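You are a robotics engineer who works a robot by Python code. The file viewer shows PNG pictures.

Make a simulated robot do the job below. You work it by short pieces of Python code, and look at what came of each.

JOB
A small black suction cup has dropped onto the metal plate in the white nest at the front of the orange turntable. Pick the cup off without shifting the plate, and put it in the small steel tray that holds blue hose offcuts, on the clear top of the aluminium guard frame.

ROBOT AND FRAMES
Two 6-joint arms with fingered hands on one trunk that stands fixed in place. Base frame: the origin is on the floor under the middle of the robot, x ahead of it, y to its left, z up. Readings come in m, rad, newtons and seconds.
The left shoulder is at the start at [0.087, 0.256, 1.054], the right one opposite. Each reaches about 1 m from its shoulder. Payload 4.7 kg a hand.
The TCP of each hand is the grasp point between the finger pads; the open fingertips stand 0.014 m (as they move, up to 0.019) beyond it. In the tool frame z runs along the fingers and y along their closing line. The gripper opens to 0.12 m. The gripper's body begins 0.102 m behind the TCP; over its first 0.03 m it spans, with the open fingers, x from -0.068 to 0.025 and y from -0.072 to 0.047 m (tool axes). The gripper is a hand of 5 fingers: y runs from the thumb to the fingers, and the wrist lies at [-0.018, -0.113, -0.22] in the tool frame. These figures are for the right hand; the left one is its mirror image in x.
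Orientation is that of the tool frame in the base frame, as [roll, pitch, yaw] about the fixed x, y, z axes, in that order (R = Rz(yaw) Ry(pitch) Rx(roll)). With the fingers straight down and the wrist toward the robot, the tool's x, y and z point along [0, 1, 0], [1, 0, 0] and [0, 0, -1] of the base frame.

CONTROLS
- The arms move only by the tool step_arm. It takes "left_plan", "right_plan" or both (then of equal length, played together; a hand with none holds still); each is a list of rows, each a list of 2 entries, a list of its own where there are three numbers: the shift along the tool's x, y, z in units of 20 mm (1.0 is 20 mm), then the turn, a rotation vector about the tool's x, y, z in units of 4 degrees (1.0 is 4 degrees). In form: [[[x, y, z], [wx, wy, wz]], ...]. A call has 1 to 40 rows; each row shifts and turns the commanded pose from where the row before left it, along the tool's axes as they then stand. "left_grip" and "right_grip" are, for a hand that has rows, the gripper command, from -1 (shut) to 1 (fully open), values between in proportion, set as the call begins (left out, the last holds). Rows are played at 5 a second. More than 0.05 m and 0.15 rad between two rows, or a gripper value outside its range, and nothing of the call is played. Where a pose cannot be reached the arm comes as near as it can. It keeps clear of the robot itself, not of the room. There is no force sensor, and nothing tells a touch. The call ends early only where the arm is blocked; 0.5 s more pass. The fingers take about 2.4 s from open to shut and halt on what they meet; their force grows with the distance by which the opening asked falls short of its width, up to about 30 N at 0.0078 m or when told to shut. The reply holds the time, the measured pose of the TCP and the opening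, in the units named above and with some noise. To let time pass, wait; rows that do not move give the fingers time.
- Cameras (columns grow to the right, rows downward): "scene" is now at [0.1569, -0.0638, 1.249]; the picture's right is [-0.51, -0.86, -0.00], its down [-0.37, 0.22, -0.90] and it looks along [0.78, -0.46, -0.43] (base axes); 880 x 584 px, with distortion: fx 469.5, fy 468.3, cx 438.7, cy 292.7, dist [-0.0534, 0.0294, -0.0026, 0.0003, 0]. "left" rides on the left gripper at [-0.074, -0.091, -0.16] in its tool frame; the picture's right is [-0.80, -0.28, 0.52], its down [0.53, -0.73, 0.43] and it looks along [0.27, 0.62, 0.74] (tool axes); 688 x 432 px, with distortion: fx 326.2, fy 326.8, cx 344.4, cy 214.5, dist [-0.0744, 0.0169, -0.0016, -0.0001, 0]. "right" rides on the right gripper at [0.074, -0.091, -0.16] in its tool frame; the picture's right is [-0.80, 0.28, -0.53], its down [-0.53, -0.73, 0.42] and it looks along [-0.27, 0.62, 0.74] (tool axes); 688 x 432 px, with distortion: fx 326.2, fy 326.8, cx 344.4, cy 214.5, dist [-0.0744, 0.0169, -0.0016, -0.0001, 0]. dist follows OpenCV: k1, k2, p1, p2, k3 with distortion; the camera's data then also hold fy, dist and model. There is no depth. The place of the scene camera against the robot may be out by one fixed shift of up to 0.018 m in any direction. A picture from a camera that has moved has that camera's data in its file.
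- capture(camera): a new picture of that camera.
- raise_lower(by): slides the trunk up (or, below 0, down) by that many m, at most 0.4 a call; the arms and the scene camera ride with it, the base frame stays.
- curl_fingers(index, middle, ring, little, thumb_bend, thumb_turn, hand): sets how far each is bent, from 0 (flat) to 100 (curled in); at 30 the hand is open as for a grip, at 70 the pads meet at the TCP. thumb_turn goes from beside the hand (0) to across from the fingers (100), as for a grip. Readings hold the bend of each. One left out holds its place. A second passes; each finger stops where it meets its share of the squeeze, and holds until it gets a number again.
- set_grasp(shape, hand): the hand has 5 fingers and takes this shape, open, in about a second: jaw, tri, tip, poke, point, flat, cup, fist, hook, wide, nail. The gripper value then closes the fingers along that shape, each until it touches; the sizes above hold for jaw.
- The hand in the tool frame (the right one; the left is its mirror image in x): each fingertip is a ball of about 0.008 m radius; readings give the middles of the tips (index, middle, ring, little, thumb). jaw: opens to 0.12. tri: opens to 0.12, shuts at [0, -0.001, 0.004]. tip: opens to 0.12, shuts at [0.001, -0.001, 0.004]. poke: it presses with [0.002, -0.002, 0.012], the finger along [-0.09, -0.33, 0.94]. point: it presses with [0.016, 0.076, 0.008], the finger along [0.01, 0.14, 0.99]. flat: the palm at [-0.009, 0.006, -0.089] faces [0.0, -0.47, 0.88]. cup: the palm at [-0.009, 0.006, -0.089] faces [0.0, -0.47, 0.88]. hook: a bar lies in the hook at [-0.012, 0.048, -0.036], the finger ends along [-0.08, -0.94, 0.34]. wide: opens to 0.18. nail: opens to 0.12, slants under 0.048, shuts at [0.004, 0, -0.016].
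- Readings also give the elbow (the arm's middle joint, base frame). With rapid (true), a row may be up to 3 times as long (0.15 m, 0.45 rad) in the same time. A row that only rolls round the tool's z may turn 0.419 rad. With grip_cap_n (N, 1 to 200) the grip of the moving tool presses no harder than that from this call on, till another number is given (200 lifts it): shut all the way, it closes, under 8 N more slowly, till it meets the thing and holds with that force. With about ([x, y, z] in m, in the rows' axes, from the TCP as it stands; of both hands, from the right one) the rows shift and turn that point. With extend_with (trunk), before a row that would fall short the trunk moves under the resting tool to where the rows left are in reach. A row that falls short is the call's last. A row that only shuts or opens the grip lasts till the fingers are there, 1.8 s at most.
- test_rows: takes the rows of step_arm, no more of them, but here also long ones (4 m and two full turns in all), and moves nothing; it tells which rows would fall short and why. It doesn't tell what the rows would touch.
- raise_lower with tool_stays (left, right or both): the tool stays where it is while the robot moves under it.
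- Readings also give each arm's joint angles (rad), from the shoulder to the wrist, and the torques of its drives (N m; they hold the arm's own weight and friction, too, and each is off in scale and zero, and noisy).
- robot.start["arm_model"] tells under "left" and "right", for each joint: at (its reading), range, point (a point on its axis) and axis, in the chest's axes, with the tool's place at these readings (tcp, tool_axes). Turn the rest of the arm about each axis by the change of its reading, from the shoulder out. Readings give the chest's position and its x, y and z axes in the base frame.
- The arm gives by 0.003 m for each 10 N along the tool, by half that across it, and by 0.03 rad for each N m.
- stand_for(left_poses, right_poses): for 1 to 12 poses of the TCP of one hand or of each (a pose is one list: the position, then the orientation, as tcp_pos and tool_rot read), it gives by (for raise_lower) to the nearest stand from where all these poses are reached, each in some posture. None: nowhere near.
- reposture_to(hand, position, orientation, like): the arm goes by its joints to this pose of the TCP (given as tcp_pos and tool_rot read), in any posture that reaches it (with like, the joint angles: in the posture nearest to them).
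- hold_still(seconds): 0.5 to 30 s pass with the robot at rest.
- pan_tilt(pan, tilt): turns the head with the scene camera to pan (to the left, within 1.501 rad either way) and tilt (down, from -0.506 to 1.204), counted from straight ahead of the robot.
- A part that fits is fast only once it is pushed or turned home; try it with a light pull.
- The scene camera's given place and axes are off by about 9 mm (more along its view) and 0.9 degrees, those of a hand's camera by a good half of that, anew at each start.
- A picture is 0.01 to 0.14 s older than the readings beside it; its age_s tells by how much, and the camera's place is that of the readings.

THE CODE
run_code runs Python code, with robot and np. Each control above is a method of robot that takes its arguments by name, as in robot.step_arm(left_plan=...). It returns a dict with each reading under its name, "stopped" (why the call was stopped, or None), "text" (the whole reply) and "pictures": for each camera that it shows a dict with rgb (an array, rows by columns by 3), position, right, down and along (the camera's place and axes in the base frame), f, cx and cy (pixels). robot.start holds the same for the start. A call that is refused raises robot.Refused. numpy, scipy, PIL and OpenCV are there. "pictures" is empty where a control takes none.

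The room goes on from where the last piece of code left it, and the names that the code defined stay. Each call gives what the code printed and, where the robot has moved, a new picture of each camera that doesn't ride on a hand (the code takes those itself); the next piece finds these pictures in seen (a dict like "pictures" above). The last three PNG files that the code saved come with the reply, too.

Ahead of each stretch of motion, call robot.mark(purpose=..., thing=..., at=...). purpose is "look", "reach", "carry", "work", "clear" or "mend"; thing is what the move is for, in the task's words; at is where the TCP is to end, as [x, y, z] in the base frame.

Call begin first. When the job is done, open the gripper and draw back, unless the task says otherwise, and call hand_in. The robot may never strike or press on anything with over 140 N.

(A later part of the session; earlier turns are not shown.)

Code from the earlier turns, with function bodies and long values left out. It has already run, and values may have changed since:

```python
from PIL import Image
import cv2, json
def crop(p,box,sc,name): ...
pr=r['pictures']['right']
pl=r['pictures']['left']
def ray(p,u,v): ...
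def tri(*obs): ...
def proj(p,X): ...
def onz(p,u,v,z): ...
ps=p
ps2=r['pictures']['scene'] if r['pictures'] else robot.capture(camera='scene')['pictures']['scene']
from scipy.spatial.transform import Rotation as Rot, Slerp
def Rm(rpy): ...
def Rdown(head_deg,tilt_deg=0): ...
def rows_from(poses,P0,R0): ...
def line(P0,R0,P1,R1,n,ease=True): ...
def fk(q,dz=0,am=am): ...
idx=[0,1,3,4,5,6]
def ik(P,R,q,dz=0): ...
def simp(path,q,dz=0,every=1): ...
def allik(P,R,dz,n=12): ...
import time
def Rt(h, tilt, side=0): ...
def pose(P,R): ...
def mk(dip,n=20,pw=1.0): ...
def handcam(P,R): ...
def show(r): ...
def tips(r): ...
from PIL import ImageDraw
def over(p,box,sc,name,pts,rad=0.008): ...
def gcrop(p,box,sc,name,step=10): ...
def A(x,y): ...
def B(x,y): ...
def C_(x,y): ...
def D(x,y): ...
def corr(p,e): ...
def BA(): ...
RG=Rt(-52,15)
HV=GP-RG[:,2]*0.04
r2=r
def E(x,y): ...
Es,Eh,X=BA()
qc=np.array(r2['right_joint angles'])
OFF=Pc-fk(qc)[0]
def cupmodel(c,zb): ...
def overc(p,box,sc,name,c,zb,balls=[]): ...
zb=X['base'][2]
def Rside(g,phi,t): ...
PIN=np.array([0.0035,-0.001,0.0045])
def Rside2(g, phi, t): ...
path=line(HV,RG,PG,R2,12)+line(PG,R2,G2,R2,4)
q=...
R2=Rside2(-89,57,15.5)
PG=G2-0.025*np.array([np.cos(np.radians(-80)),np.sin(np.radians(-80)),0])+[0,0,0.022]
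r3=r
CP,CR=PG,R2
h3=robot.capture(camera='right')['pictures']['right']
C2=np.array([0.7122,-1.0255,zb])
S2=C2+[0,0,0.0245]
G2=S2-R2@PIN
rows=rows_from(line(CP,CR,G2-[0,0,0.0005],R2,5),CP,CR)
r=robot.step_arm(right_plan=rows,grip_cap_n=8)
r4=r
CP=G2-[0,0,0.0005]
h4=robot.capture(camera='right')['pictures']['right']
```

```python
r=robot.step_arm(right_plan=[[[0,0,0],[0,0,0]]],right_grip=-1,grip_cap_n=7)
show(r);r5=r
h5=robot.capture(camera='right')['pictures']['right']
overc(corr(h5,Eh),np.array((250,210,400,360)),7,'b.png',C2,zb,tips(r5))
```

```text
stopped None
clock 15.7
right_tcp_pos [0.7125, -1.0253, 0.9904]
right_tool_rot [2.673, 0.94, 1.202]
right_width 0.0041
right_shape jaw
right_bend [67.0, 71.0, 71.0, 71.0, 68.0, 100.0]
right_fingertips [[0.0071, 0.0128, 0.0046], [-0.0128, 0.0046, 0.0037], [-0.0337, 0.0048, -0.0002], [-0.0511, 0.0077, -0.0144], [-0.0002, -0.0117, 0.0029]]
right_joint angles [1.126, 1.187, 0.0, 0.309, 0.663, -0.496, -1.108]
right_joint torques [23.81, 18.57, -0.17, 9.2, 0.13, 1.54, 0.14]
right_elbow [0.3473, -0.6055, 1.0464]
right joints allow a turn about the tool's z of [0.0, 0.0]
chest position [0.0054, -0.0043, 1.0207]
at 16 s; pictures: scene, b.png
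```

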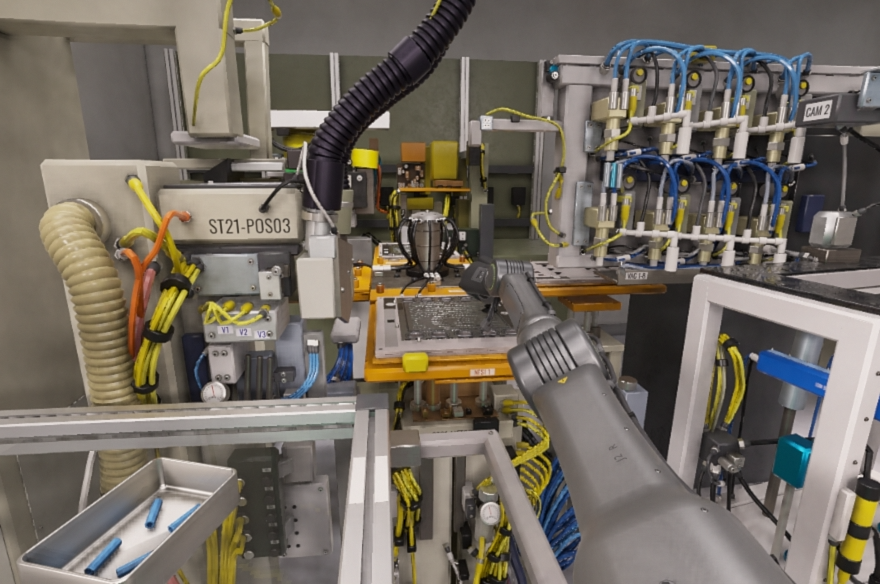

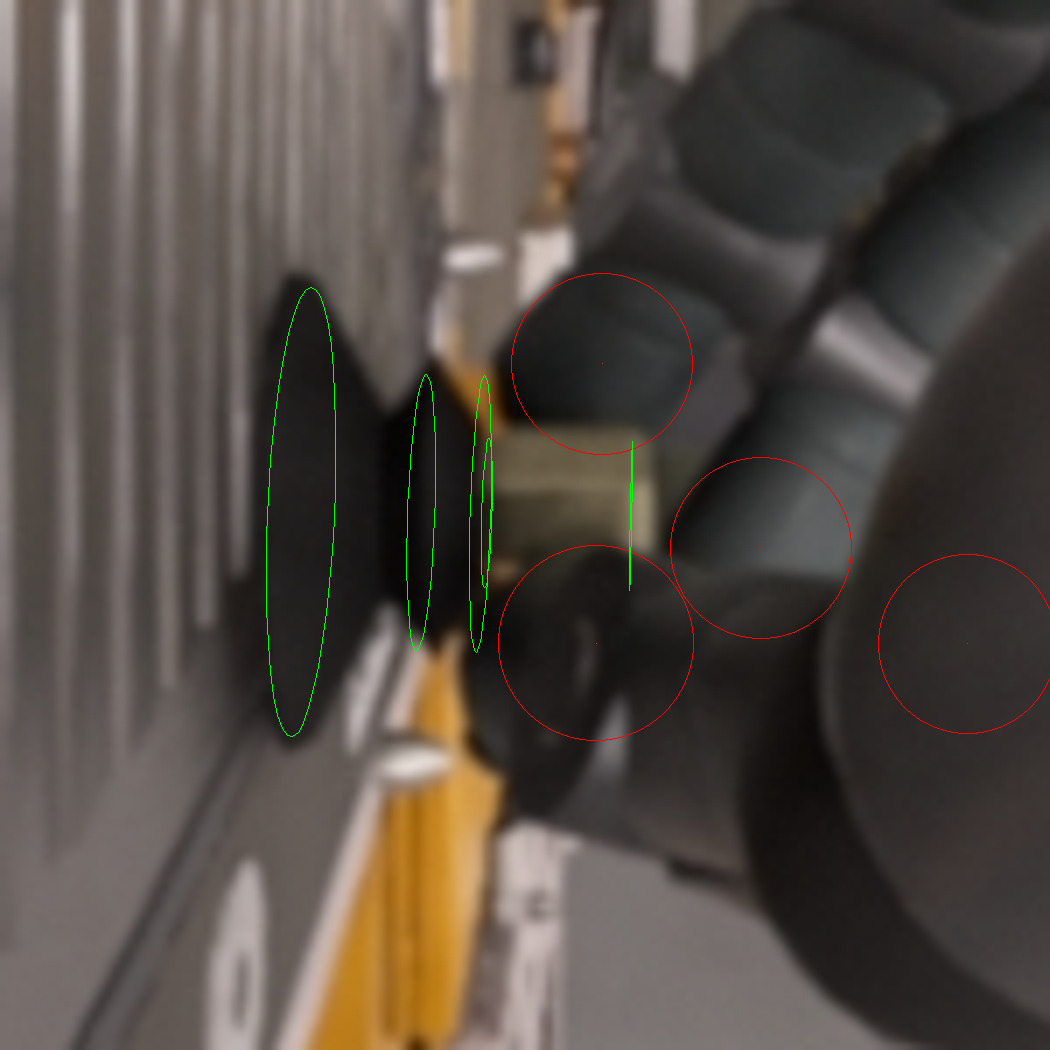

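```python
TC=np.mean([X[k] for k in ['t_nl','t_fl','t_fr','t_nr']],axis=0)
tl=(X['t_fl']+X['t_fr']-X['t_nl']-X['t_nr']);tl[2]=0;tl/=np.linalg.norm(tl);tw=np.array([-tl[1],tl[0],0])
print(TC,tl,tw)
def rect(p,z,size=(0.17,0.13),res=0.00025):
    us=np.arange(-size[0]/2,size[0]/2,res);vs=np.arange(size[1]/2,-size[1]/2,-res)
    U,V=np.meshgrid(us,vs);Pw=np.array([TC[0],TC[1],z])+U[...,None]*tl+V[...,None]*tw
    Xc=(Pw-p['position']).reshape(-1,3)@np.array([p['right'],p['down'],p['along']]).T
    K=np.array([[p['f'],0,p['cx']],[0,p['fy'],p['cy']],[0,0,1]])
    uv=cv2.projectPoints(Xc,np.zeros(3),np.zeros(3),K,np.array(p['dist'],float))[0].reshape(*U.shape,2).astype('float32')
    im=Image.fromarray(cv2.remap(p['rgb'],uv[...,0],uv[...,1],cv2.INTER_CUBIC));d=ImageDraw.Draw(im)
    for a in range(-6,7,2):
        x=(a/100+size[0]/2)/res;d.text((x,2),str(a),fill=(255,0,0))
        for b in range(-4,5,2):
            y=(size[1]/2-b/100)/res;d.ellipse([x-1.5,y-1.5,x+1.5,y+1.5],fill=(255,0,0));d.text((2,y),str(b),fill=(255,0,0))
    return im
W=Image.new('RGB',(1360,1040))
for i,(p_,z) in enumerate([(corr(ps,Es),0.9887),(corr(pr,Eh),0.9887),(corr(ps2,Es),0.9887),(corr(pr,Eh),1.0146)]): W.paste(rect(p_,z),((i%2)*680,(i//2)*520))
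W.save('a.png')
def boxd(P,lo_,hi_):
    v=np.array([(P[0]+P[1])/2**.5,(P[0]-P[1])/2**.5,P[2]]);return np.linalg.norm(np.maximum(0,np.maximum(np.array(lo_)-v,v-np.array(hi_))))
def clear(q,dz):
    pt=fk(q,dz)[2];c=[]
    for a,b in [(pt[1],pt[3]),(pt[3],pt[5])]:
        for s_ in np.linspace(0,1,8):
            P=a+(b-a)*s_;c.append(min(boxd(P,[0.02,0.353,0],[0.85,0.73,1.003]),boxd(P,[-0.147,0.433,0],[0.03,0.9,0.9])))
    return min(c)
TP=np.array([TC[0],TC[1],1.014])
for dz in [0.3,0.4]:
  for phi,t_ in [(57,15.5),(45,12),(30,10)]:
    for g in [-80,-60,-40,-20,0]:
        R=Rside2(g,phi,t_);best=None
        for qi in ([0.0,0.3,0,2.2,0.5,-1.0,-1.2],[0.2,0.6,0,2.0,1.2,-0.7,-1.5]):
            q,e=ik(TP-R@PIN,R,qi,dz)
            if best is None or e<best[1]-1e-4: best=(q,e)
        q,e=best
        print(dz,phi,t_,g,q[idx].round(2),round(e,3),'elbow',fk(q,dz)[2][3].round(2),'clear',round(clear(q,dz),3))
```

```text
[ 0.51990694 -0.19146499  1.01457352] [ 0.45508714 -0.89044691  0.        ] [0.89044691 0.45508714 0.        ]
0.3 57 15.5 -80 [ 0.14 -0.4   2.33 -0.68 -1.21 -0.85] 0.114 elbow [ 0.15 -0.1   0.93] clear 0.079
0.3 57 15.5 -60 [-0.05 -0.4   2.47 -0.2  -1.1  -1.2 ] 0.07 elbow [ 0.08 -0.1   0.93] clear 0.088
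0.3 57 15.5 -40 [-0.14 -0.4   2.51  0.12 -1.13 -1.47] 0.013 elbow [ 0.05 -0.1   0.93] clear 0.093
0.3 57 15.5 -20 [-0.08 -0.02  2.51  0.49 -1.21 -1.33] 0.0 elbow [ 0.07 -0.26  0.89] clear 0.065
0.3 57 15.5 0 [-0.01  0.34  2.4   0.98 -1.1  -1.37] 0.0 elbow [ 0.1  -0.41  0.92] clear 0.086
0.3 45 12 -80 [ 0.23 -0.4   2.38 -0.65 -1.48 -0.81] 0.08 elbow [ 0.18 -0.1   0.94] clear 0.089
0.3 45 12 -60 [ 0.08 -0.4   2.5  -0.29 -1.42 -1.09] 0.04 elbow [ 0.13 -0.1   0.93] clear 0.097
0.3 45 12 -40 [ 0.03 -0.32  2.51  0.02 -1.44 -1.24] 0.012 elbow [ 0.11 -0.13  0.92] clear 0.08
0.3 45 12 -20 [ 0.09  0.11  2.51  0.53 -1.49 -1.05] 0.001 elbow [ 0.14 -0.31  0.9 ] clear 0.067
0.3 45 12 0 [ 0.13  0.4   2.39  1.01 -1.34 -1.15] 0.0 elbow [ 0.16 -0.43  0.93] clear 0.059
0.3 30 10 -80 [ 0.27 -0.4   2.43 -0.58 -1.67 -0.71] 0.036 elbow [ 0.19 -0.09  0.95] clear 0.092
0.3 30 10 -60 [ 0.18 -0.39  2.51 -0.3  -1.68 -0.93] 0.0 elbow [ 0.17 -0.1   0.94] clear 0.096
0.3 30 10 -40 [ 0.23 -0.03  2.51  0.23 -1.79 -0.78] 0.003 elbow [ 0.2  -0.25  0.91] clear 0.025
0.3 30 10 -20 [ 0.25  0.26  2.44  0.72 -1.67 -0.75] 0.0 elbow [ 0.21 -0.37  0.93] clear 0.036
0.3 30 10 0 [ 0.28  0.43  2.3   1.13 -1.57 -0.95] 0.0 elbow [ 0.23 -0.44  0.96] clear 0.058
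0.4 57 15.5 -80 [-0.09 -0.4   2.08 -0.75 -0.74 -0.62] 0.109 elbow [ 0.07 -0.1   1.03] clear 0.101
0.4 57 15.5 -60 [-0.25 -0.4   2.21 -0.09 -0.65 -1.25] 0.063 elbow [ 0.01 -0.1   1.03] clear 0.105
0.4 57 15.5 -40 [-0.32 -0.4   2.27  0.3  -0.77 -1.65] 0.006 elbow [-0.01 -0.1   1.03] clear 0.114
0.4 57 15.5 -20 [-0.24 -0.07  2.28  0.65 -0.93 -1.64] 0.0 elbow [ 0.   -0.23  1.  ] clear 0.097
0.4 57 15.5 0 [-0.14  0.22  2.18  1.09 -0.99 -1.76] 0.0 elbow [ 0.04 -0.36  1.  ] clear 0.111
0.4 45 12 -80 [-0.02 -0.4   2.2  -0.58 -1.08 -0.69] 0.081 elbow [ 0.1  -0.1   1.03] clear 0.129
0.4 45 12 -60 [-0.15 -0.4   2.3  -0.17 -1.01 -1.1 ] 0.039 elbow [ 0.05 -0.1   1.03] clear 0.135
0.4 45 12 -40 [-0.19 -0.32  2.34  0.15 -1.11 -1.35] 0.0 elbow [ 0.03 -0.13  1.02] clear 0.128
0.4 45 12 -20 [-0.11  0.02  2.32  0.57 -1.21 -1.35] 0.0 elbow [ 0.05 -0.27  0.99] clear 0.107
0.4 45 12 0 [-0.03  0.27  2.2   1.   -1.23 -1.49] 0.0 elbow [ 0.09 -0.38  1.01] clear 0.128
0.4 30 10 -80 [ 0.02 -0.4   2.27 -0.47 -1.31 -0.63] 0.04 elbow [ 0.11 -0.1   1.03] clear 0.143
0.4 30 10 -60 [-0.06 -0.4   2.34 -0.19 -1.3  -0.96] 0.001 elbow [ 0.08 -0.1   1.03] clear 0.147
0.4 30 10 -40 [-0.01 -0.11  2.35  0.23 -1.44 -0.99] 0.0 elbow [ 0.1  -0.22  1.  ] clear 0.097
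0.4 30 10 -20 [ 0.05  0.14  2.28  0.66 -1.46 -1.06] 0.0 elbow [ 0.12 -0.33  1.  ] clear 0.112
0.4 30 10 0 [ 0.12  0.31  2.15  1.03 -1.48 -1.26] 0.0 elbow [ 0.16 -0.39  1.02] clear 0.129
at 16 s; pictures: a.png
```

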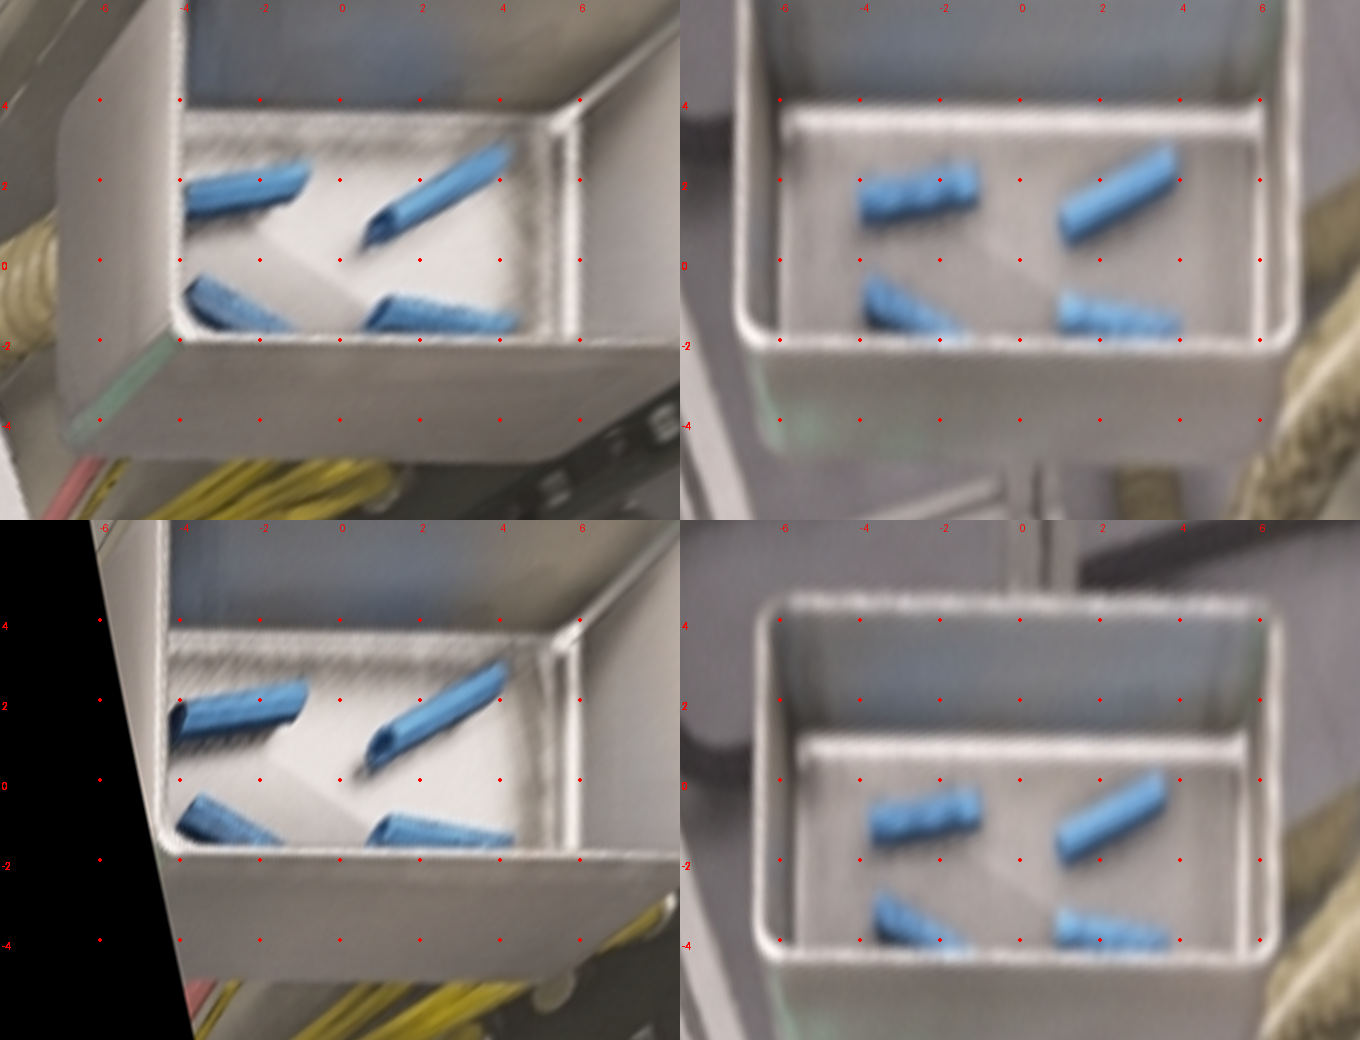

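```python
back=-np.array([np.cos(np.radians(-53)),np.sin(np.radians(-53)),0])
path=[(CP+[0,0,z]+back*b,R2) for z,b in [(0.003,0.0003),(0.008,0.001),(0.015,0.003),(0.023,0.007),(0.031,0.013),(0.037,0.02)]]
rows=rows_from(path,CP,CR)
print(robot.test_rows(right_plan=rows)['text'])
robot.mark(purpose='carry',thing='suction cup',at=[0.525,-0.21,1.022])
r=robot.step_arm(right_plan=rows)
show(r);r6=r;CP=path[-1][0]
h6=robot.capture(camera='right')['pictures']['right']
crop(h6,(0,0,688,432),2,'a.png')
Rr=Rm(r['right_tool_rot']);
over(corr(h6,Eh),(200,200,400,400),5,'b.png',[X['circle']],0.003)
```

```text
every row is in reach
right fingertips at the last pose, as now bent (base frame): [[0.714, -1.008, 1.022], [0.702, -1.018, 1.037], [0.697, -1.026, 1.055], [0.693, -1.024, 1.077], [0.689, -1.01, 1.022]]
stopped None
clock 17.4
right_tcp_pos [0.6987, -1.0068, 1.0273]
right_tool_rot [2.676, 0.941, 1.205]
right_width 0.0027
right_shape jaw
right_bend [66.0, 71.0, 71.0, 71.0, 68.0, 100.0]
right_fingertips [[0.0071, 0.0128, 0.0046], [-0.0128, 0.0046, 0.0037], [-0.0333, 0.0031, -0.0008], [-0.0507, 0.0053, -0.0144], [-0.0002, -0.0117, 0.0029]]
right_joint angles [0.974, 1.243, 0.0, 0.637, 0.583, -0.684, -0.855]
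right_joint torques [22.49, 22.32, -0.4, 8.47, -0.03, 1.56, 0.19]
right_elbow [0.3135, -0.6277, 1.0218]
right joints allow a turn about the tool's z of [1.396, -0.175]
chest position [0.0052, -0.0044, 1.0208]
at 17 s; pictures: scene, a.png, b.png
```

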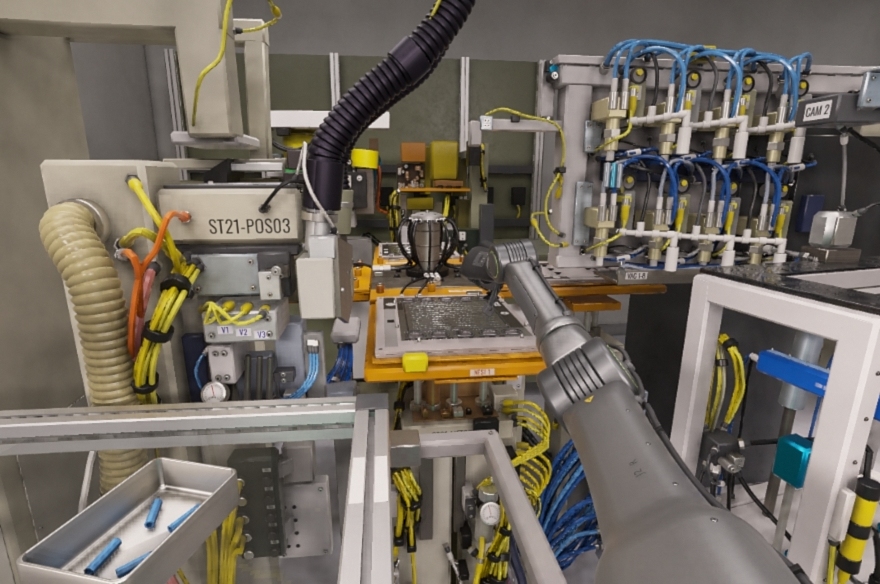

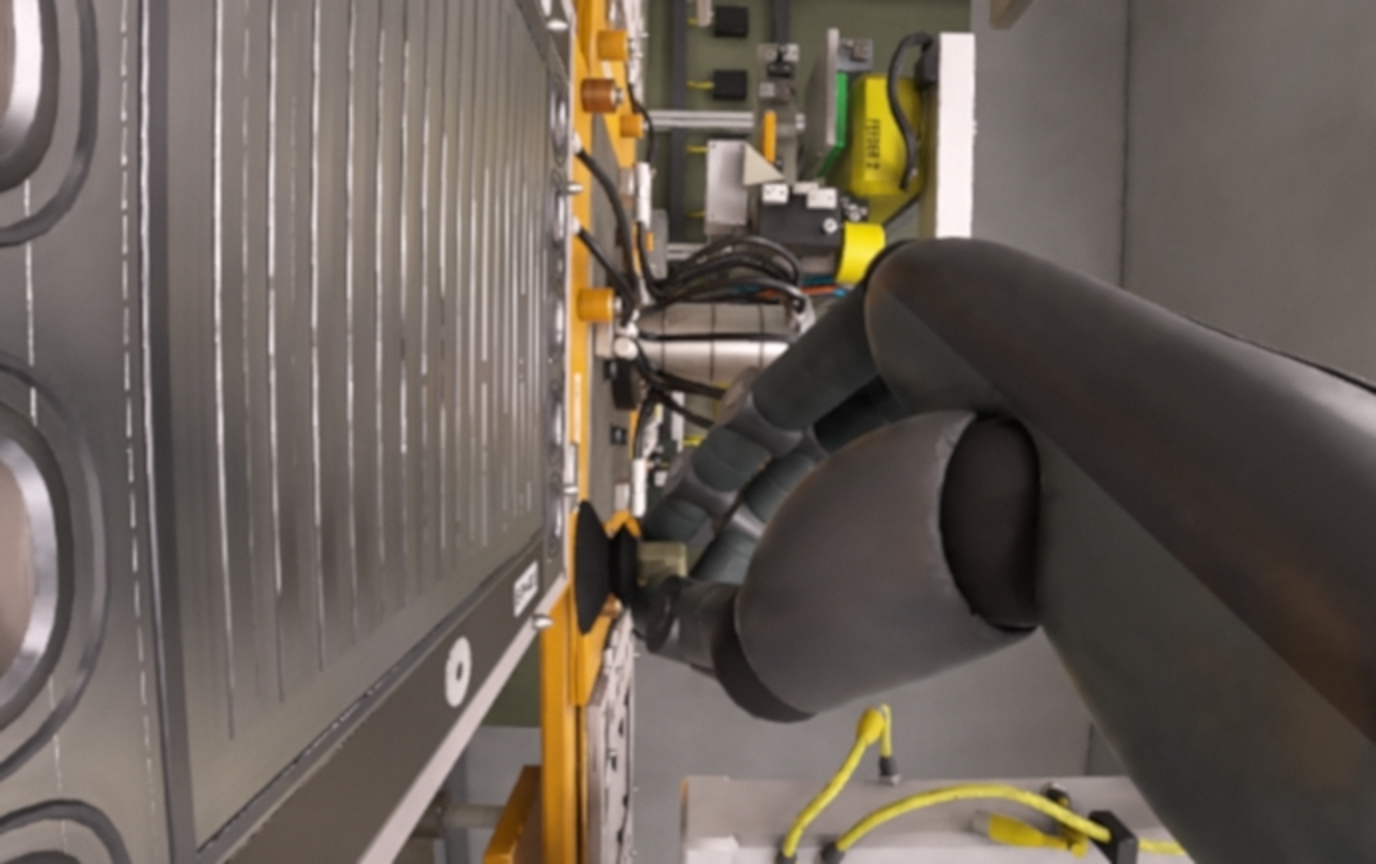

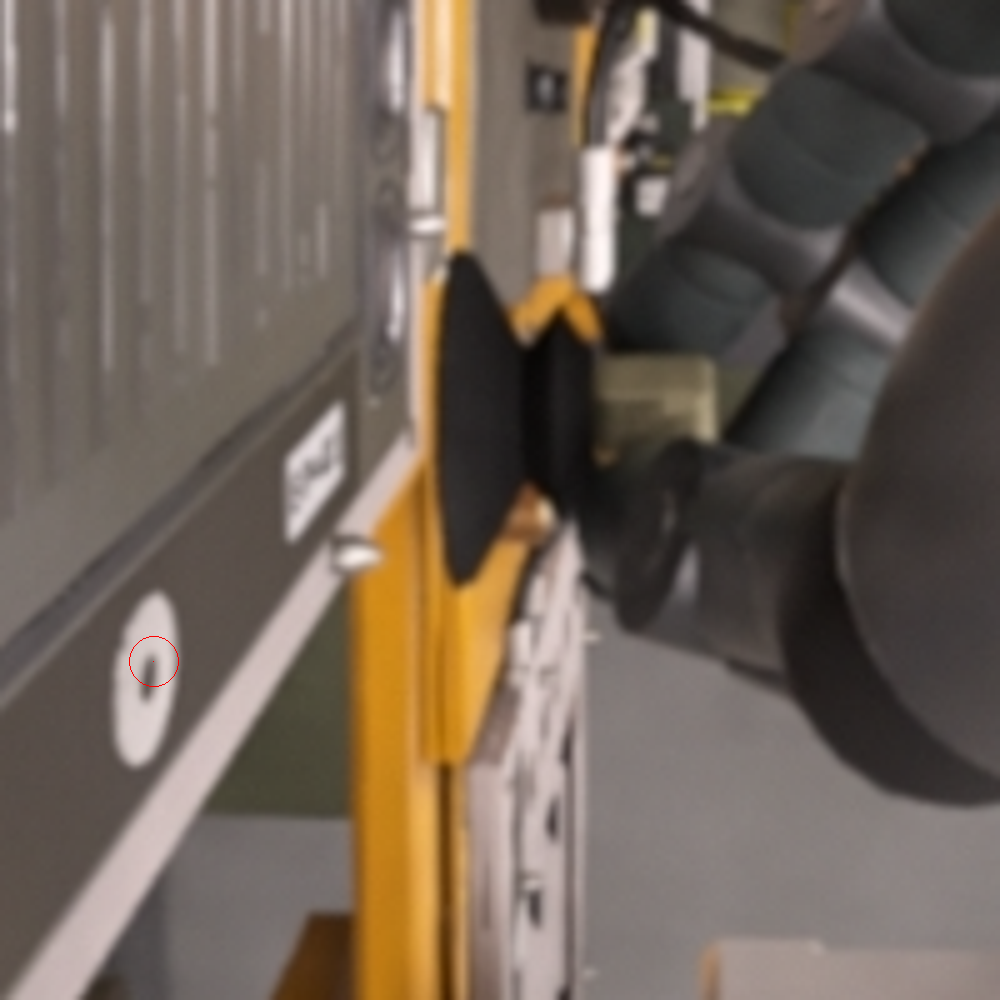

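```python
from scipy.interpolate import CubicSpline
qc=np.array(r6['right_joint angles'])
FLOOR=0.985
spot=TC+0.020*tl-0.001*tw;spot[2]=FLOOR+0.006
print('spot',spot)
GT,PHT,TT=-5,49,15.5
RT=Rside2(GT,PHT,TT)
BASE_T=R2.T@(C2-np.array(r5['right_tcp_pos']))   # cup base centre in tool frame
print('base in tool',BASE_T)
PT=spot+[0,0,0.004]-RT@BASE_T;print('PT',PT)
def spl(keys,n,ease=0.5):
    K=np.array(keys,float);d=np.r_[0,np.cumsum(np.linalg.norm(np.diff(K[:,:3],axis=0),axis=1))];d/=d[-1]
    cs_=CubicSpline(d,K,bc_type='natural');out=[]
    for i in range(1,n+1):
        t=i/n;t=(1-ease)*t+ease*t*t*(3-2*t);k=cs_(t);out.append((k[:3],Rside2(*k[3:])))
    return out
Mk=[0.585,-0.78,1.075,-72,53,15.5]
p1=spl([[*CP,-89,57,15.5],[0.65,-0.92,1.06,-83,55,15.5],Mk],10)
HT=PT+[0,0,0.05]
p2=spl([Mk,[0.53,-0.56,1.09,-48,51,15.5],[0.515,-0.37,1.09,-24,49.5,15.5],[*HT,GT,PHT,TT]],20)
def chk(path,q,dz,every=2):
    for i,(P,R) in enumerate(path):
        q,e=ik(P,R,q,dz)
        if i%every==1 or e>1e-3:
            hand=[P+R@np.array(c) for c in ([0,0.05,-0.07],[-0.05,0.05,-0.06],[0,0.02,0],[0.081,-0.107,-0.179])]
            print(i+1,P.round(3),q[idx].round(2),round(e,3),'elb',fk(q,dz)[2][3].round(2),'clr',round(clear(q,dz),3),'unit',round(min(boxd(x,[0.09,0.84,0],[0.5,1.2,1.4]) for x in hand),3),'camz',hand[3][2].round(3))
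    return q
q=chk(p1,qc,0)
for dz in [0.1,0.2,0.3,0.4]:
    q,e=ik(p1[-1][0],p1[-1][1],q,dz);print('dz',dz,q[idx].round(2),round(e,4),fk(q,dz)[2][3].round(2),round(clear(q,dz),3))
q=chk(p2+[(PT+[0,0,0.02],RT),(PT,RT)],q,0.4)
print(robot.test_rows(right_plan=rows_from(p1,CP,CR))['text'])
print(robot.stand_for(right_poses=[pose(*p2[i]) for i in (0,5,9,13,16,19)]+[pose(PT,RT)])['text'])
```

```text
spot [ 0.52811824 -0.20972901  0.991     ]
base in tool [ 0.02410856 -0.00832198  0.01588847]
PT [ 0.53196149 -0.20969254  1.02480184]
2 [ 0.681 -0.975  1.041] [ 0.82  1.3   0.88  0.64 -0.79 -0.72] 0.0 elb [ 0.28 -0.65  1.01] clr 0.124 unit 0.231 camz 1.043
4 [ 0.654 -0.927  1.058] [ 0.62  1.43  1.17  0.76 -0.88 -0.52] 0.0 elb [ 0.21 -0.67  1.01] clr 0.138 unit 0.218 camz 1.064
6 [ 0.625 -0.87   1.069] [ 0.37  1.62  1.42  0.9  -0.82 -0.28] 0.0 elb [ 0.15 -0.69  1.06] clr 0.171 unit 0.2 camz 1.078
8 [ 0.601 -0.817  1.074] [ 0.03  1.92  1.58  0.98 -0.6   0.07] 0.011 elb [ 0.1  -0.67  1.17] clr 0.197 unit 0.182 camz 1.085
9 [ 0.592 -0.795  1.074] [ 0.06  1.92  1.62  0.99 -0.65  0.07] 0.023 elb [ 0.1  -0.67  1.17] clr 0.196 unit 0.175 camz 1.087
10 [ 0.585 -0.78   1.075] [ 0.08  1.92  1.66  0.99 -0.68  0.07] 0.031 elb [ 0.1  -0.67  1.17] clr 0.196 unit 0.17 camz 1.088
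dz 0.1 [-0.22  1.92  1.76  0.49 -0.55  0.62] 0.0244 [ 0.1  -0.67  1.26] 0.233
dz 0.2 [-0.26  1.7   1.82  0.23 -0.57  0.66] 0.0 [ 0.08 -0.69  1.27] 0.283
dz 0.3 [-0.14  1.35  1.76  0.18 -0.59  0.33] 0.0 [ 0.07 -0.68  1.22] 0.283
dz 0.4 [-0.11  1.1   1.63  0.06 -0.49  0.19] 0.0 [ 0.07 -0.65  1.22] 0.283
2 [ 0.575 -0.744  1.078] [-0.16  1.11  1.74  0.05 -0.5   0.21] 0.0 elb [ 0.05 -0.65  1.23] clr 0.282 unit 0.154 camz 1.092
4 [ 0.561 -0.695  1.082] [-0.23  1.13  1.86  0.04 -0.5   0.22] 0.0 elb [ 0.03 -0.65  1.24] clr 0.281 unit 0.133 camz 1.097
6 [ 0.546 -0.636  1.086] [-0.28  1.13  2.    0.06 -0.5   0.18] 0.0 elb [ 0.01 -0.65  1.24] clr 0.279 unit 0.118 camz 1.103
8 [ 0.532 -0.569  1.09 ] [-0.31  1.1   2.12  0.14 -0.49  0.05] 0.0 elb [ 0.   -0.65  1.23] clr 0.274 unit 0.114 camz 1.109
10 [ 0.521 -0.498  1.092] [-0.3   1.03  2.22  0.35 -0.5  -0.23] 0.0 elb [-0.   -0.63  1.21] clr 0.266 unit 0.133 camz 1.113
12 [ 0.515 -0.426  1.092] [-0.26  0.92  2.3   0.61 -0.57 -0.58] 0.0 elb [ 0.01 -0.61  1.17] clr 0.252 unit 0.179 camz 1.115
14 [ 0.516 -0.358  1.089] [-0.19  0.77  2.33  0.81 -0.71 -0.88] 0.0 elb [ 0.03 -0.56  1.11] clr 0.233 unit 0.23 camz 1.114
16 [ 0.521 -0.297  1.084] [-0.11  0.6   2.34  0.91 -0.88 -1.08] 0.0 elb [ 0.05 -0.51  1.07] clr 0.213 unit 0.272 camz 1.109
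18 [ 0.527 -0.246  1.079] [-0.05  0.45  2.32  0.95 -1.02 -1.22] 0.0 elb [ 0.08 -0.45  1.03] clr 0.182 unit 0.305 camz 1.104
20 [ 0.532 -0.21   1.075] [-0.01  0.35  2.3   0.97 -1.12 -1.32] 0.0 elb [ 0.1  -0.41  1.02] clr 0.158 unit 0.328 camz 1.1
22 [ 0.532 -0.21   1.025] [-0.07  0.28  2.19  1.   -1.06 -1.5 ] 0.0 elb [ 0.07 -0.39  1.01] clr 0.129 unit 0.328 camz 1.05
right hand would fall short: row 8, 9, 10 (row 8: the arm can't take that pose from this posture; short by 0.023 m and 0.035 rad; the last pose is in reach with the trunk moved by -0.15 m; with extend_with the robot looks for a place from which the rows are in reach)
right fingertips at the last pose, as now bent (base frame): [[0.599, -0.775, 1.07], [0.591, -0.79, 1.084], [0.587, -0.8, 1.101], [0.584, -0.801, 1.124], [0.575, -0.786, 1.07]]
by: -0.2
at 17 s; pictures: scene
```

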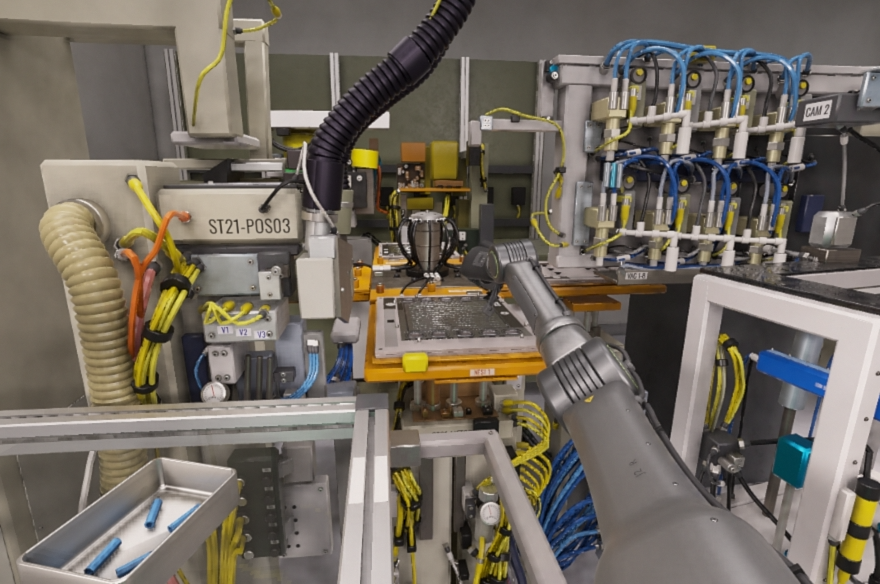

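```python
for Mk in ([0.648,-0.915,1.065,-82,53,15.5],[0.66,-0.935,1.062,-84,53,15.5]):
    p1=spl([[*CP,-89,57,15.5],Mk],6)
    p2=spl([Mk,[0.585,-0.76,1.082,-68,52,15.5],[0.53,-0.56,1.09,-47,51,15.5],[0.515,-0.37,1.088,-24,49.5,15.5],[*HT,GT,PHT,TT]],26)
    q=chk(p1,qc,0)
    for dz in [0.05,0.1,0.15,0.2,0.3,0.4]:
        q,e=ik(p1[-1][0],p1[-1][1],q,dz);print('dz',dz,q[idx].round(2),round(e,4),fk(q,dz)[2][3].round(2),round(clear(q,dz),3))
    q=chk(p2,q,0.4,4)
    print(robot.test_rows(right_plan=rows_from(p1,CP,CR))['text'].split('\n')[0])
```

```text
2 [ 0.684 -0.98   1.038] [ 0.85  1.29  0.83  0.65 -0.78 -0.75] 0.0 elb [ 0.28 -0.64  1.01] clr 0.124 unit 0.232 camz 1.042
4 [ 0.663 -0.942  1.054] [ 0.7   1.39  1.07  0.76 -0.86 -0.62] 0.0 elb [ 0.24 -0.67  1.01] clr 0.133 unit 0.223 camz 1.063
6 [ 0.648 -0.915  1.065] [ 0.6   1.47  1.2   0.85 -0.89 -0.53] 0.0 elb [ 0.2  -0.68  1.02] clr 0.145 unit 0.216 camz 1.078
dz 0.05 [ 0.48  1.45  1.24  0.81 -0.81 -0.43] 0.0 [ 0.19 -0.68  1.06] 0.185
dz 0.1 [ 0.38  1.42  1.27  0.75 -0.73 -0.35] 0.0 [ 0.18 -0.68  1.08] 0.223
dz 0.15 [ 0.32  1.37  1.28  0.68 -0.67 -0.29] 0.0 [ 0.17 -0.68  1.11] 0.252
dz 0.2 [ 0.28  1.31  1.27  0.59 -0.62 -0.25] 0.0 [ 0.17 -0.67  1.13] 0.282
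dz 0.3 [ 0.24  1.16  1.19  0.44 -0.49 -0.22] 0.0 [ 0.17 -0.65  1.17] 0.283
dz 0.4 [ 0.26  1.02  1.02  0.32 -0.32 -0.24] 0.0 [ 0.19 -0.62  1.21] 0.283
2 [ 0.635 -0.884  1.069] [ 0.16  1.04  1.19  0.27 -0.37 -0.13] 0.0 elb [ 0.15 -0.63  1.21] clr 0.287 unit 0.204 camz 1.082
6 [ 0.597 -0.793  1.079] [-0.07  1.11  1.57  0.17 -0.44  0.09] 0.0 elb [ 0.08 -0.65  1.23] clr 0.294 unit 0.171 camz 1.095
10 [ 0.557 -0.673  1.087] [-0.25  1.15  1.91  0.07 -0.47  0.2 ] 0.0 elb [ 0.02 -0.66  1.25] clr 0.287 unit 0.124 camz 1.104
14 [ 0.526 -0.537  1.09 ] [-0.32  1.08  2.17  0.24 -0.47 -0.07] 0.0 elb [-0.   -0.64  1.23] clr 0.272 unit 0.118 camz 1.11
18 [ 0.515 -0.402  1.089] [-0.24  0.87  2.31  0.7  -0.61 -0.71] 0.0 elb [ 0.01 -0.59  1.15] clr 0.244 unit 0.197 camz 1.113
22 [ 0.522 -0.288  1.082] [-0.1   0.57  2.33  0.92 -0.9  -1.11] 0.0 elb [ 0.06 -0.5   1.06] clr 0.207 unit 0.277 camz 1.107
26 [ 0.532 -0.21   1.075] [-0.01  0.35  2.3   0.97 -1.12 -1.32] 0.0 elb [ 0.1  -0.41  1.02] clr 0.158 unit 0.328 camz 1.1
every row is in reach
2 [ 0.688 -0.986  1.037] [ 0.89  1.27  0.78  0.63 -0.76 -0.78] 0.0 elb [ 0.29 -0.64  1.01] clr 0.125 unit 0.234 camz 1.041
4 [ 0.672 -0.957  1.052] [ 0.77  1.35  0.97  0.72 -0.85 -0.67] 0.0 elb [ 0.26 -0.66  1.01] clr 0.129 unit 0.226 camz 1.061
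6 [ 0.66  -0.935  1.062] [ 0.7   1.4   1.09  0.78 -0.9  -0.61] 0.0 elb [ 0.23 -0.67  1.02] clr 0.136 unit 0.221 camz 1.075
dz 0.05 [ 0.58  1.39  1.13  0.76 -0.82 -0.52] 0.0 [ 0.22 -0.67  1.04] 0.175
dz 0.1 [ 0.48  1.36  1.16  0.72 -0.75 -0.44] 0.0 [ 0.21 -0.67  1.07] 0.214
dz 0.15 [ 0.42  1.32  1.17  0.66 -0.68 -0.39] 0.0 [ 0.2  -0.67  1.1 ] 0.247
dz 0.2 [ 0.37  1.26  1.16  0.59 -0.61 -0.35] 0.0 [ 0.2  -0.66  1.12] 0.274
dz 0.3 [ 0.33  1.13  1.07  0.46 -0.47 -0.31] 0.0 [ 0.2  -0.65  1.16] 0.28
dz 0.4 [ 0.35  0.99  0.87  0.37 -0.28 -0.34] 0.0 [ 0.22 -0.62  1.22] 0.28
2 [ 0.645 -0.903  1.066] [ 0.23  1.02  1.08  0.3  -0.34 -0.2 ] 0.0 elb [ 0.18 -0.63  1.21] clr 0.284 unit 0.21 camz 1.08
6 [ 0.605 -0.81   1.077] [-0.03  1.1   1.5   0.19 -0.43  0.05] 0.0 elb [ 0.09 -0.65  1.22] clr 0.296 unit 0.177 camz 1.093
10 [ 0.561 -0.687  1.086] [-0.24  1.15  1.88  0.08 -0.47  0.21] 0.0 elb [ 0.03 -0.66  1.25] clr 0.288 unit 0.129 camz 1.104
14 [ 0.528 -0.547  1.09 ] [-0.32  1.09  2.15  0.21 -0.47 -0.03] 0.0 elb [-0.   -0.64  1.23] clr 0.274 unit 0.116 camz 1.11
18 [ 0.515 -0.409  1.09 ] [-0.24  0.88  2.3   0.68 -0.6  -0.68] 0.0 elb [ 0.01 -0.6   1.15] clr 0.246 unit 0.193 camz 1.113
22 [ 0.521 -0.291  1.082] [-0.1   0.58  2.33  0.92 -0.9  -1.11] 0.0 elb [ 0.06 -0.5   1.06] clr 0.209 unit 0.276 camz 1.108
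26 [ 0.532 -0.21   1.075] [-0.01  0.35  2.3   0.97 -1.12 -1.32] 0.0 elb [ 0.1  -0.41  1.02] clr 0.158 unit 0.328 camz 1.1
every row is in reach
at 17 s; pictures: scene
```

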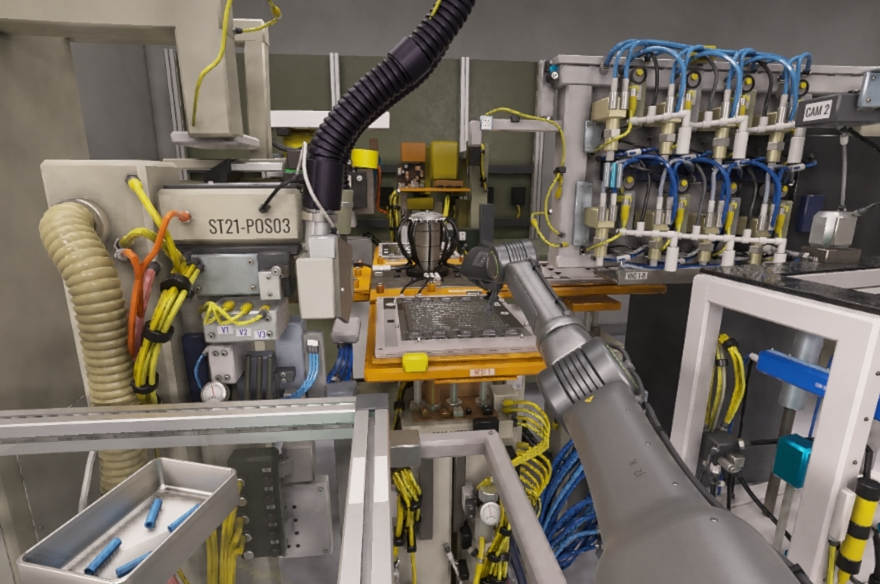

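```python
Mk=[0.65,-0.918,1.068,-82,53,15.5]
p1=spl([[*CP,-89,57,15.5],Mk],6)
robot.mark(purpose='carry',thing='suction cup',at=Mk[:3])
r=robot.step_arm(right_plan=rows_from(p1,CP,CR));show(r);r7=r
CP,CR=p1[-1]
h7=robot.capture(camera='right')['pictures']['right']
crop(h7,(0,0,688,432),1.5,'a.png')
robot.mark(purpose='look',thing='headroom above the left arm',at=Mk[:3])
r=robot.pan_tilt(pan=-0.35,tilt=-0.45)
```

```text
stopped None
clock 19.9
right_tcp_pos [0.6497, -0.9184, 1.0691]
right_tool_rot [2.714, 0.876, 1.374]
right_width 0.0024
right_shape jaw
right_bend [67.0, 71.0, 71.0, 71.0, 68.0, 100.0]
right_fingertips [[0.0078, 0.0118, 0.005], [-0.0128, 0.0046, 0.0037], [-0.0333, 0.0031, -0.0008], [-0.0507, 0.0053, -0.0144], [0.0007, -0.0125, 0.0042]]
right_joint angles [0.609, 1.478, 0.0, 1.201, 0.86, -0.901, -0.532]
right_joint torques [17.78, 26.49, -0.68, 3.79, -0.44, 1.55, 0.16]
right_elbow [0.2018, -0.676, 1.0289]
right joints allow a turn about the tool's z of [2.793, -1.047]
chest position [0.0049, -0.0033, 1.0211]
at 21 s; pictures: scene, a.png
```

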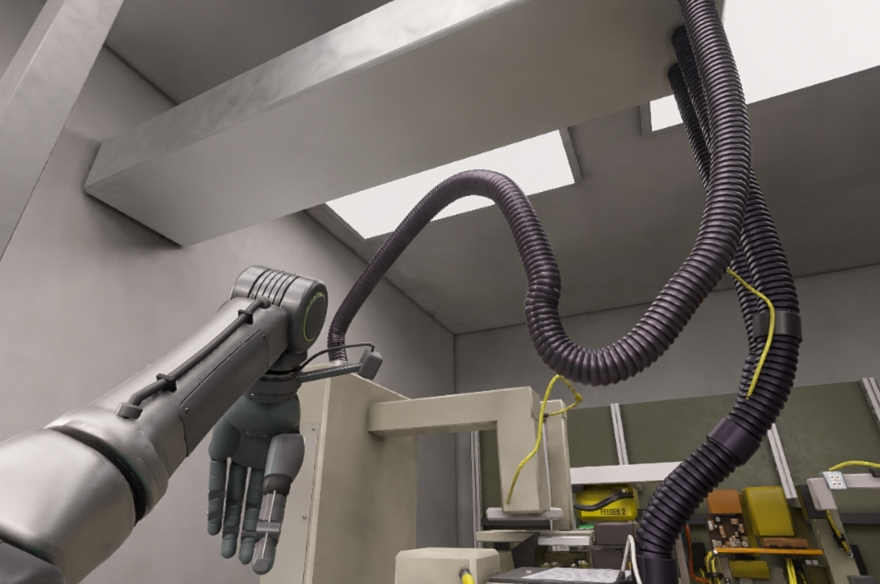

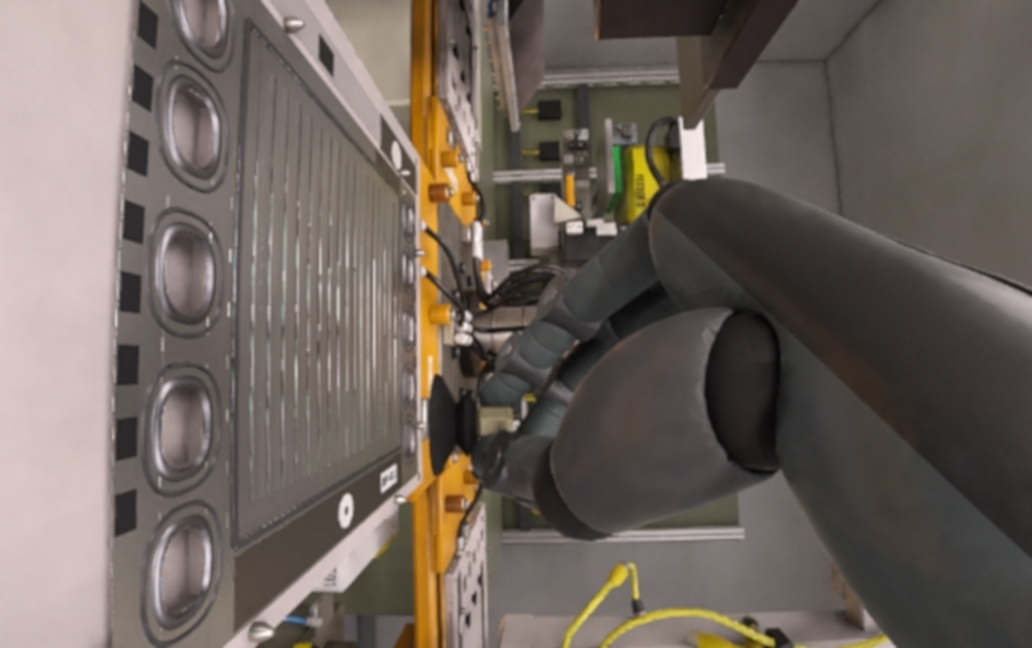

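```python
pu=seen['scene'];cu=corr(pu,Es);print(cu['position'])
gcrop(pu,(600,0,820,200),6,'a.png',20);gcrop(pu,(0,60,400,400),3.5,'b.png',20)
print('wall foot',onz(pl,785/2,262/2,0),onz(pl,640/2,590/2,0),onz(corr(pr,Eh),5,144,0),onz(corr(pr,Eh),38,145,0),onz(corr(pr,Eh),235,72,0))
for z in [1.9,2.0,2.2,2.4,2.6]:
    print(z,[onz(cu,u,v,z)[:2].round(2).tolist() for u,v in [(85,190),(185,246),(300,103),(520,5),(450,163),(670,96),(683,33)]])
print('ceiling corner',tri((cu,455,335),(corr(h7,Eh),826/1.5,60/1.5)))
print('cuff',tri((cu,728,441),(corr(ps2,Es),412,60)))
```

```text
[ 0.13899342 -0.02876148  1.35363926]
wall foot [ 2.2146 -0.0961 -0.    ] [1.4557 0.7222 0.    ] [0.7324 0.4762 0.    ] [0.7946 0.4058 0.    ] [1.8084 0.1046 0.    ]
1.9 [[1.02, 0.35], [1.17, 0.2], [0.67, -0.01], [0.43, -0.24], [0.72, -0.26], [0.47, -0.51], [0.39, -0.45]]
2.0 [[1.18, 0.42], [1.36, 0.24], [0.77, -0.01], [0.48, -0.28], [0.82, -0.31], [0.53, -0.6], [0.44, -0.53]]
2.2 [[1.5, 0.56], [1.74, 0.32], [0.96, 0.0], [0.59, -0.36], [1.03, -0.39], [0.65, -0.77], [0.53, -0.68]]
2.4 [[1.82, 0.7], [2.12, 0.4], [1.16, 0.01], [0.7, -0.43], [1.25, -0.48], [0.78, -0.95], [0.62, -0.83]]
2.6 [[2.14, 0.84], [2.5, 0.48], [1.35, 0.02], [0.8, -0.51], [1.46, -0.56], [0.9, -1.12], [0.71, -0.99]]
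ceiling corner (array([ 3.6101, -1.4628,  2.7653]), [0.0034, 0.0034])
cuff (array([ 0.6435, -0.6661,  1.4497]), [0.0036, 0.0036])
at 21 s; pictures: a.png, b.png
```

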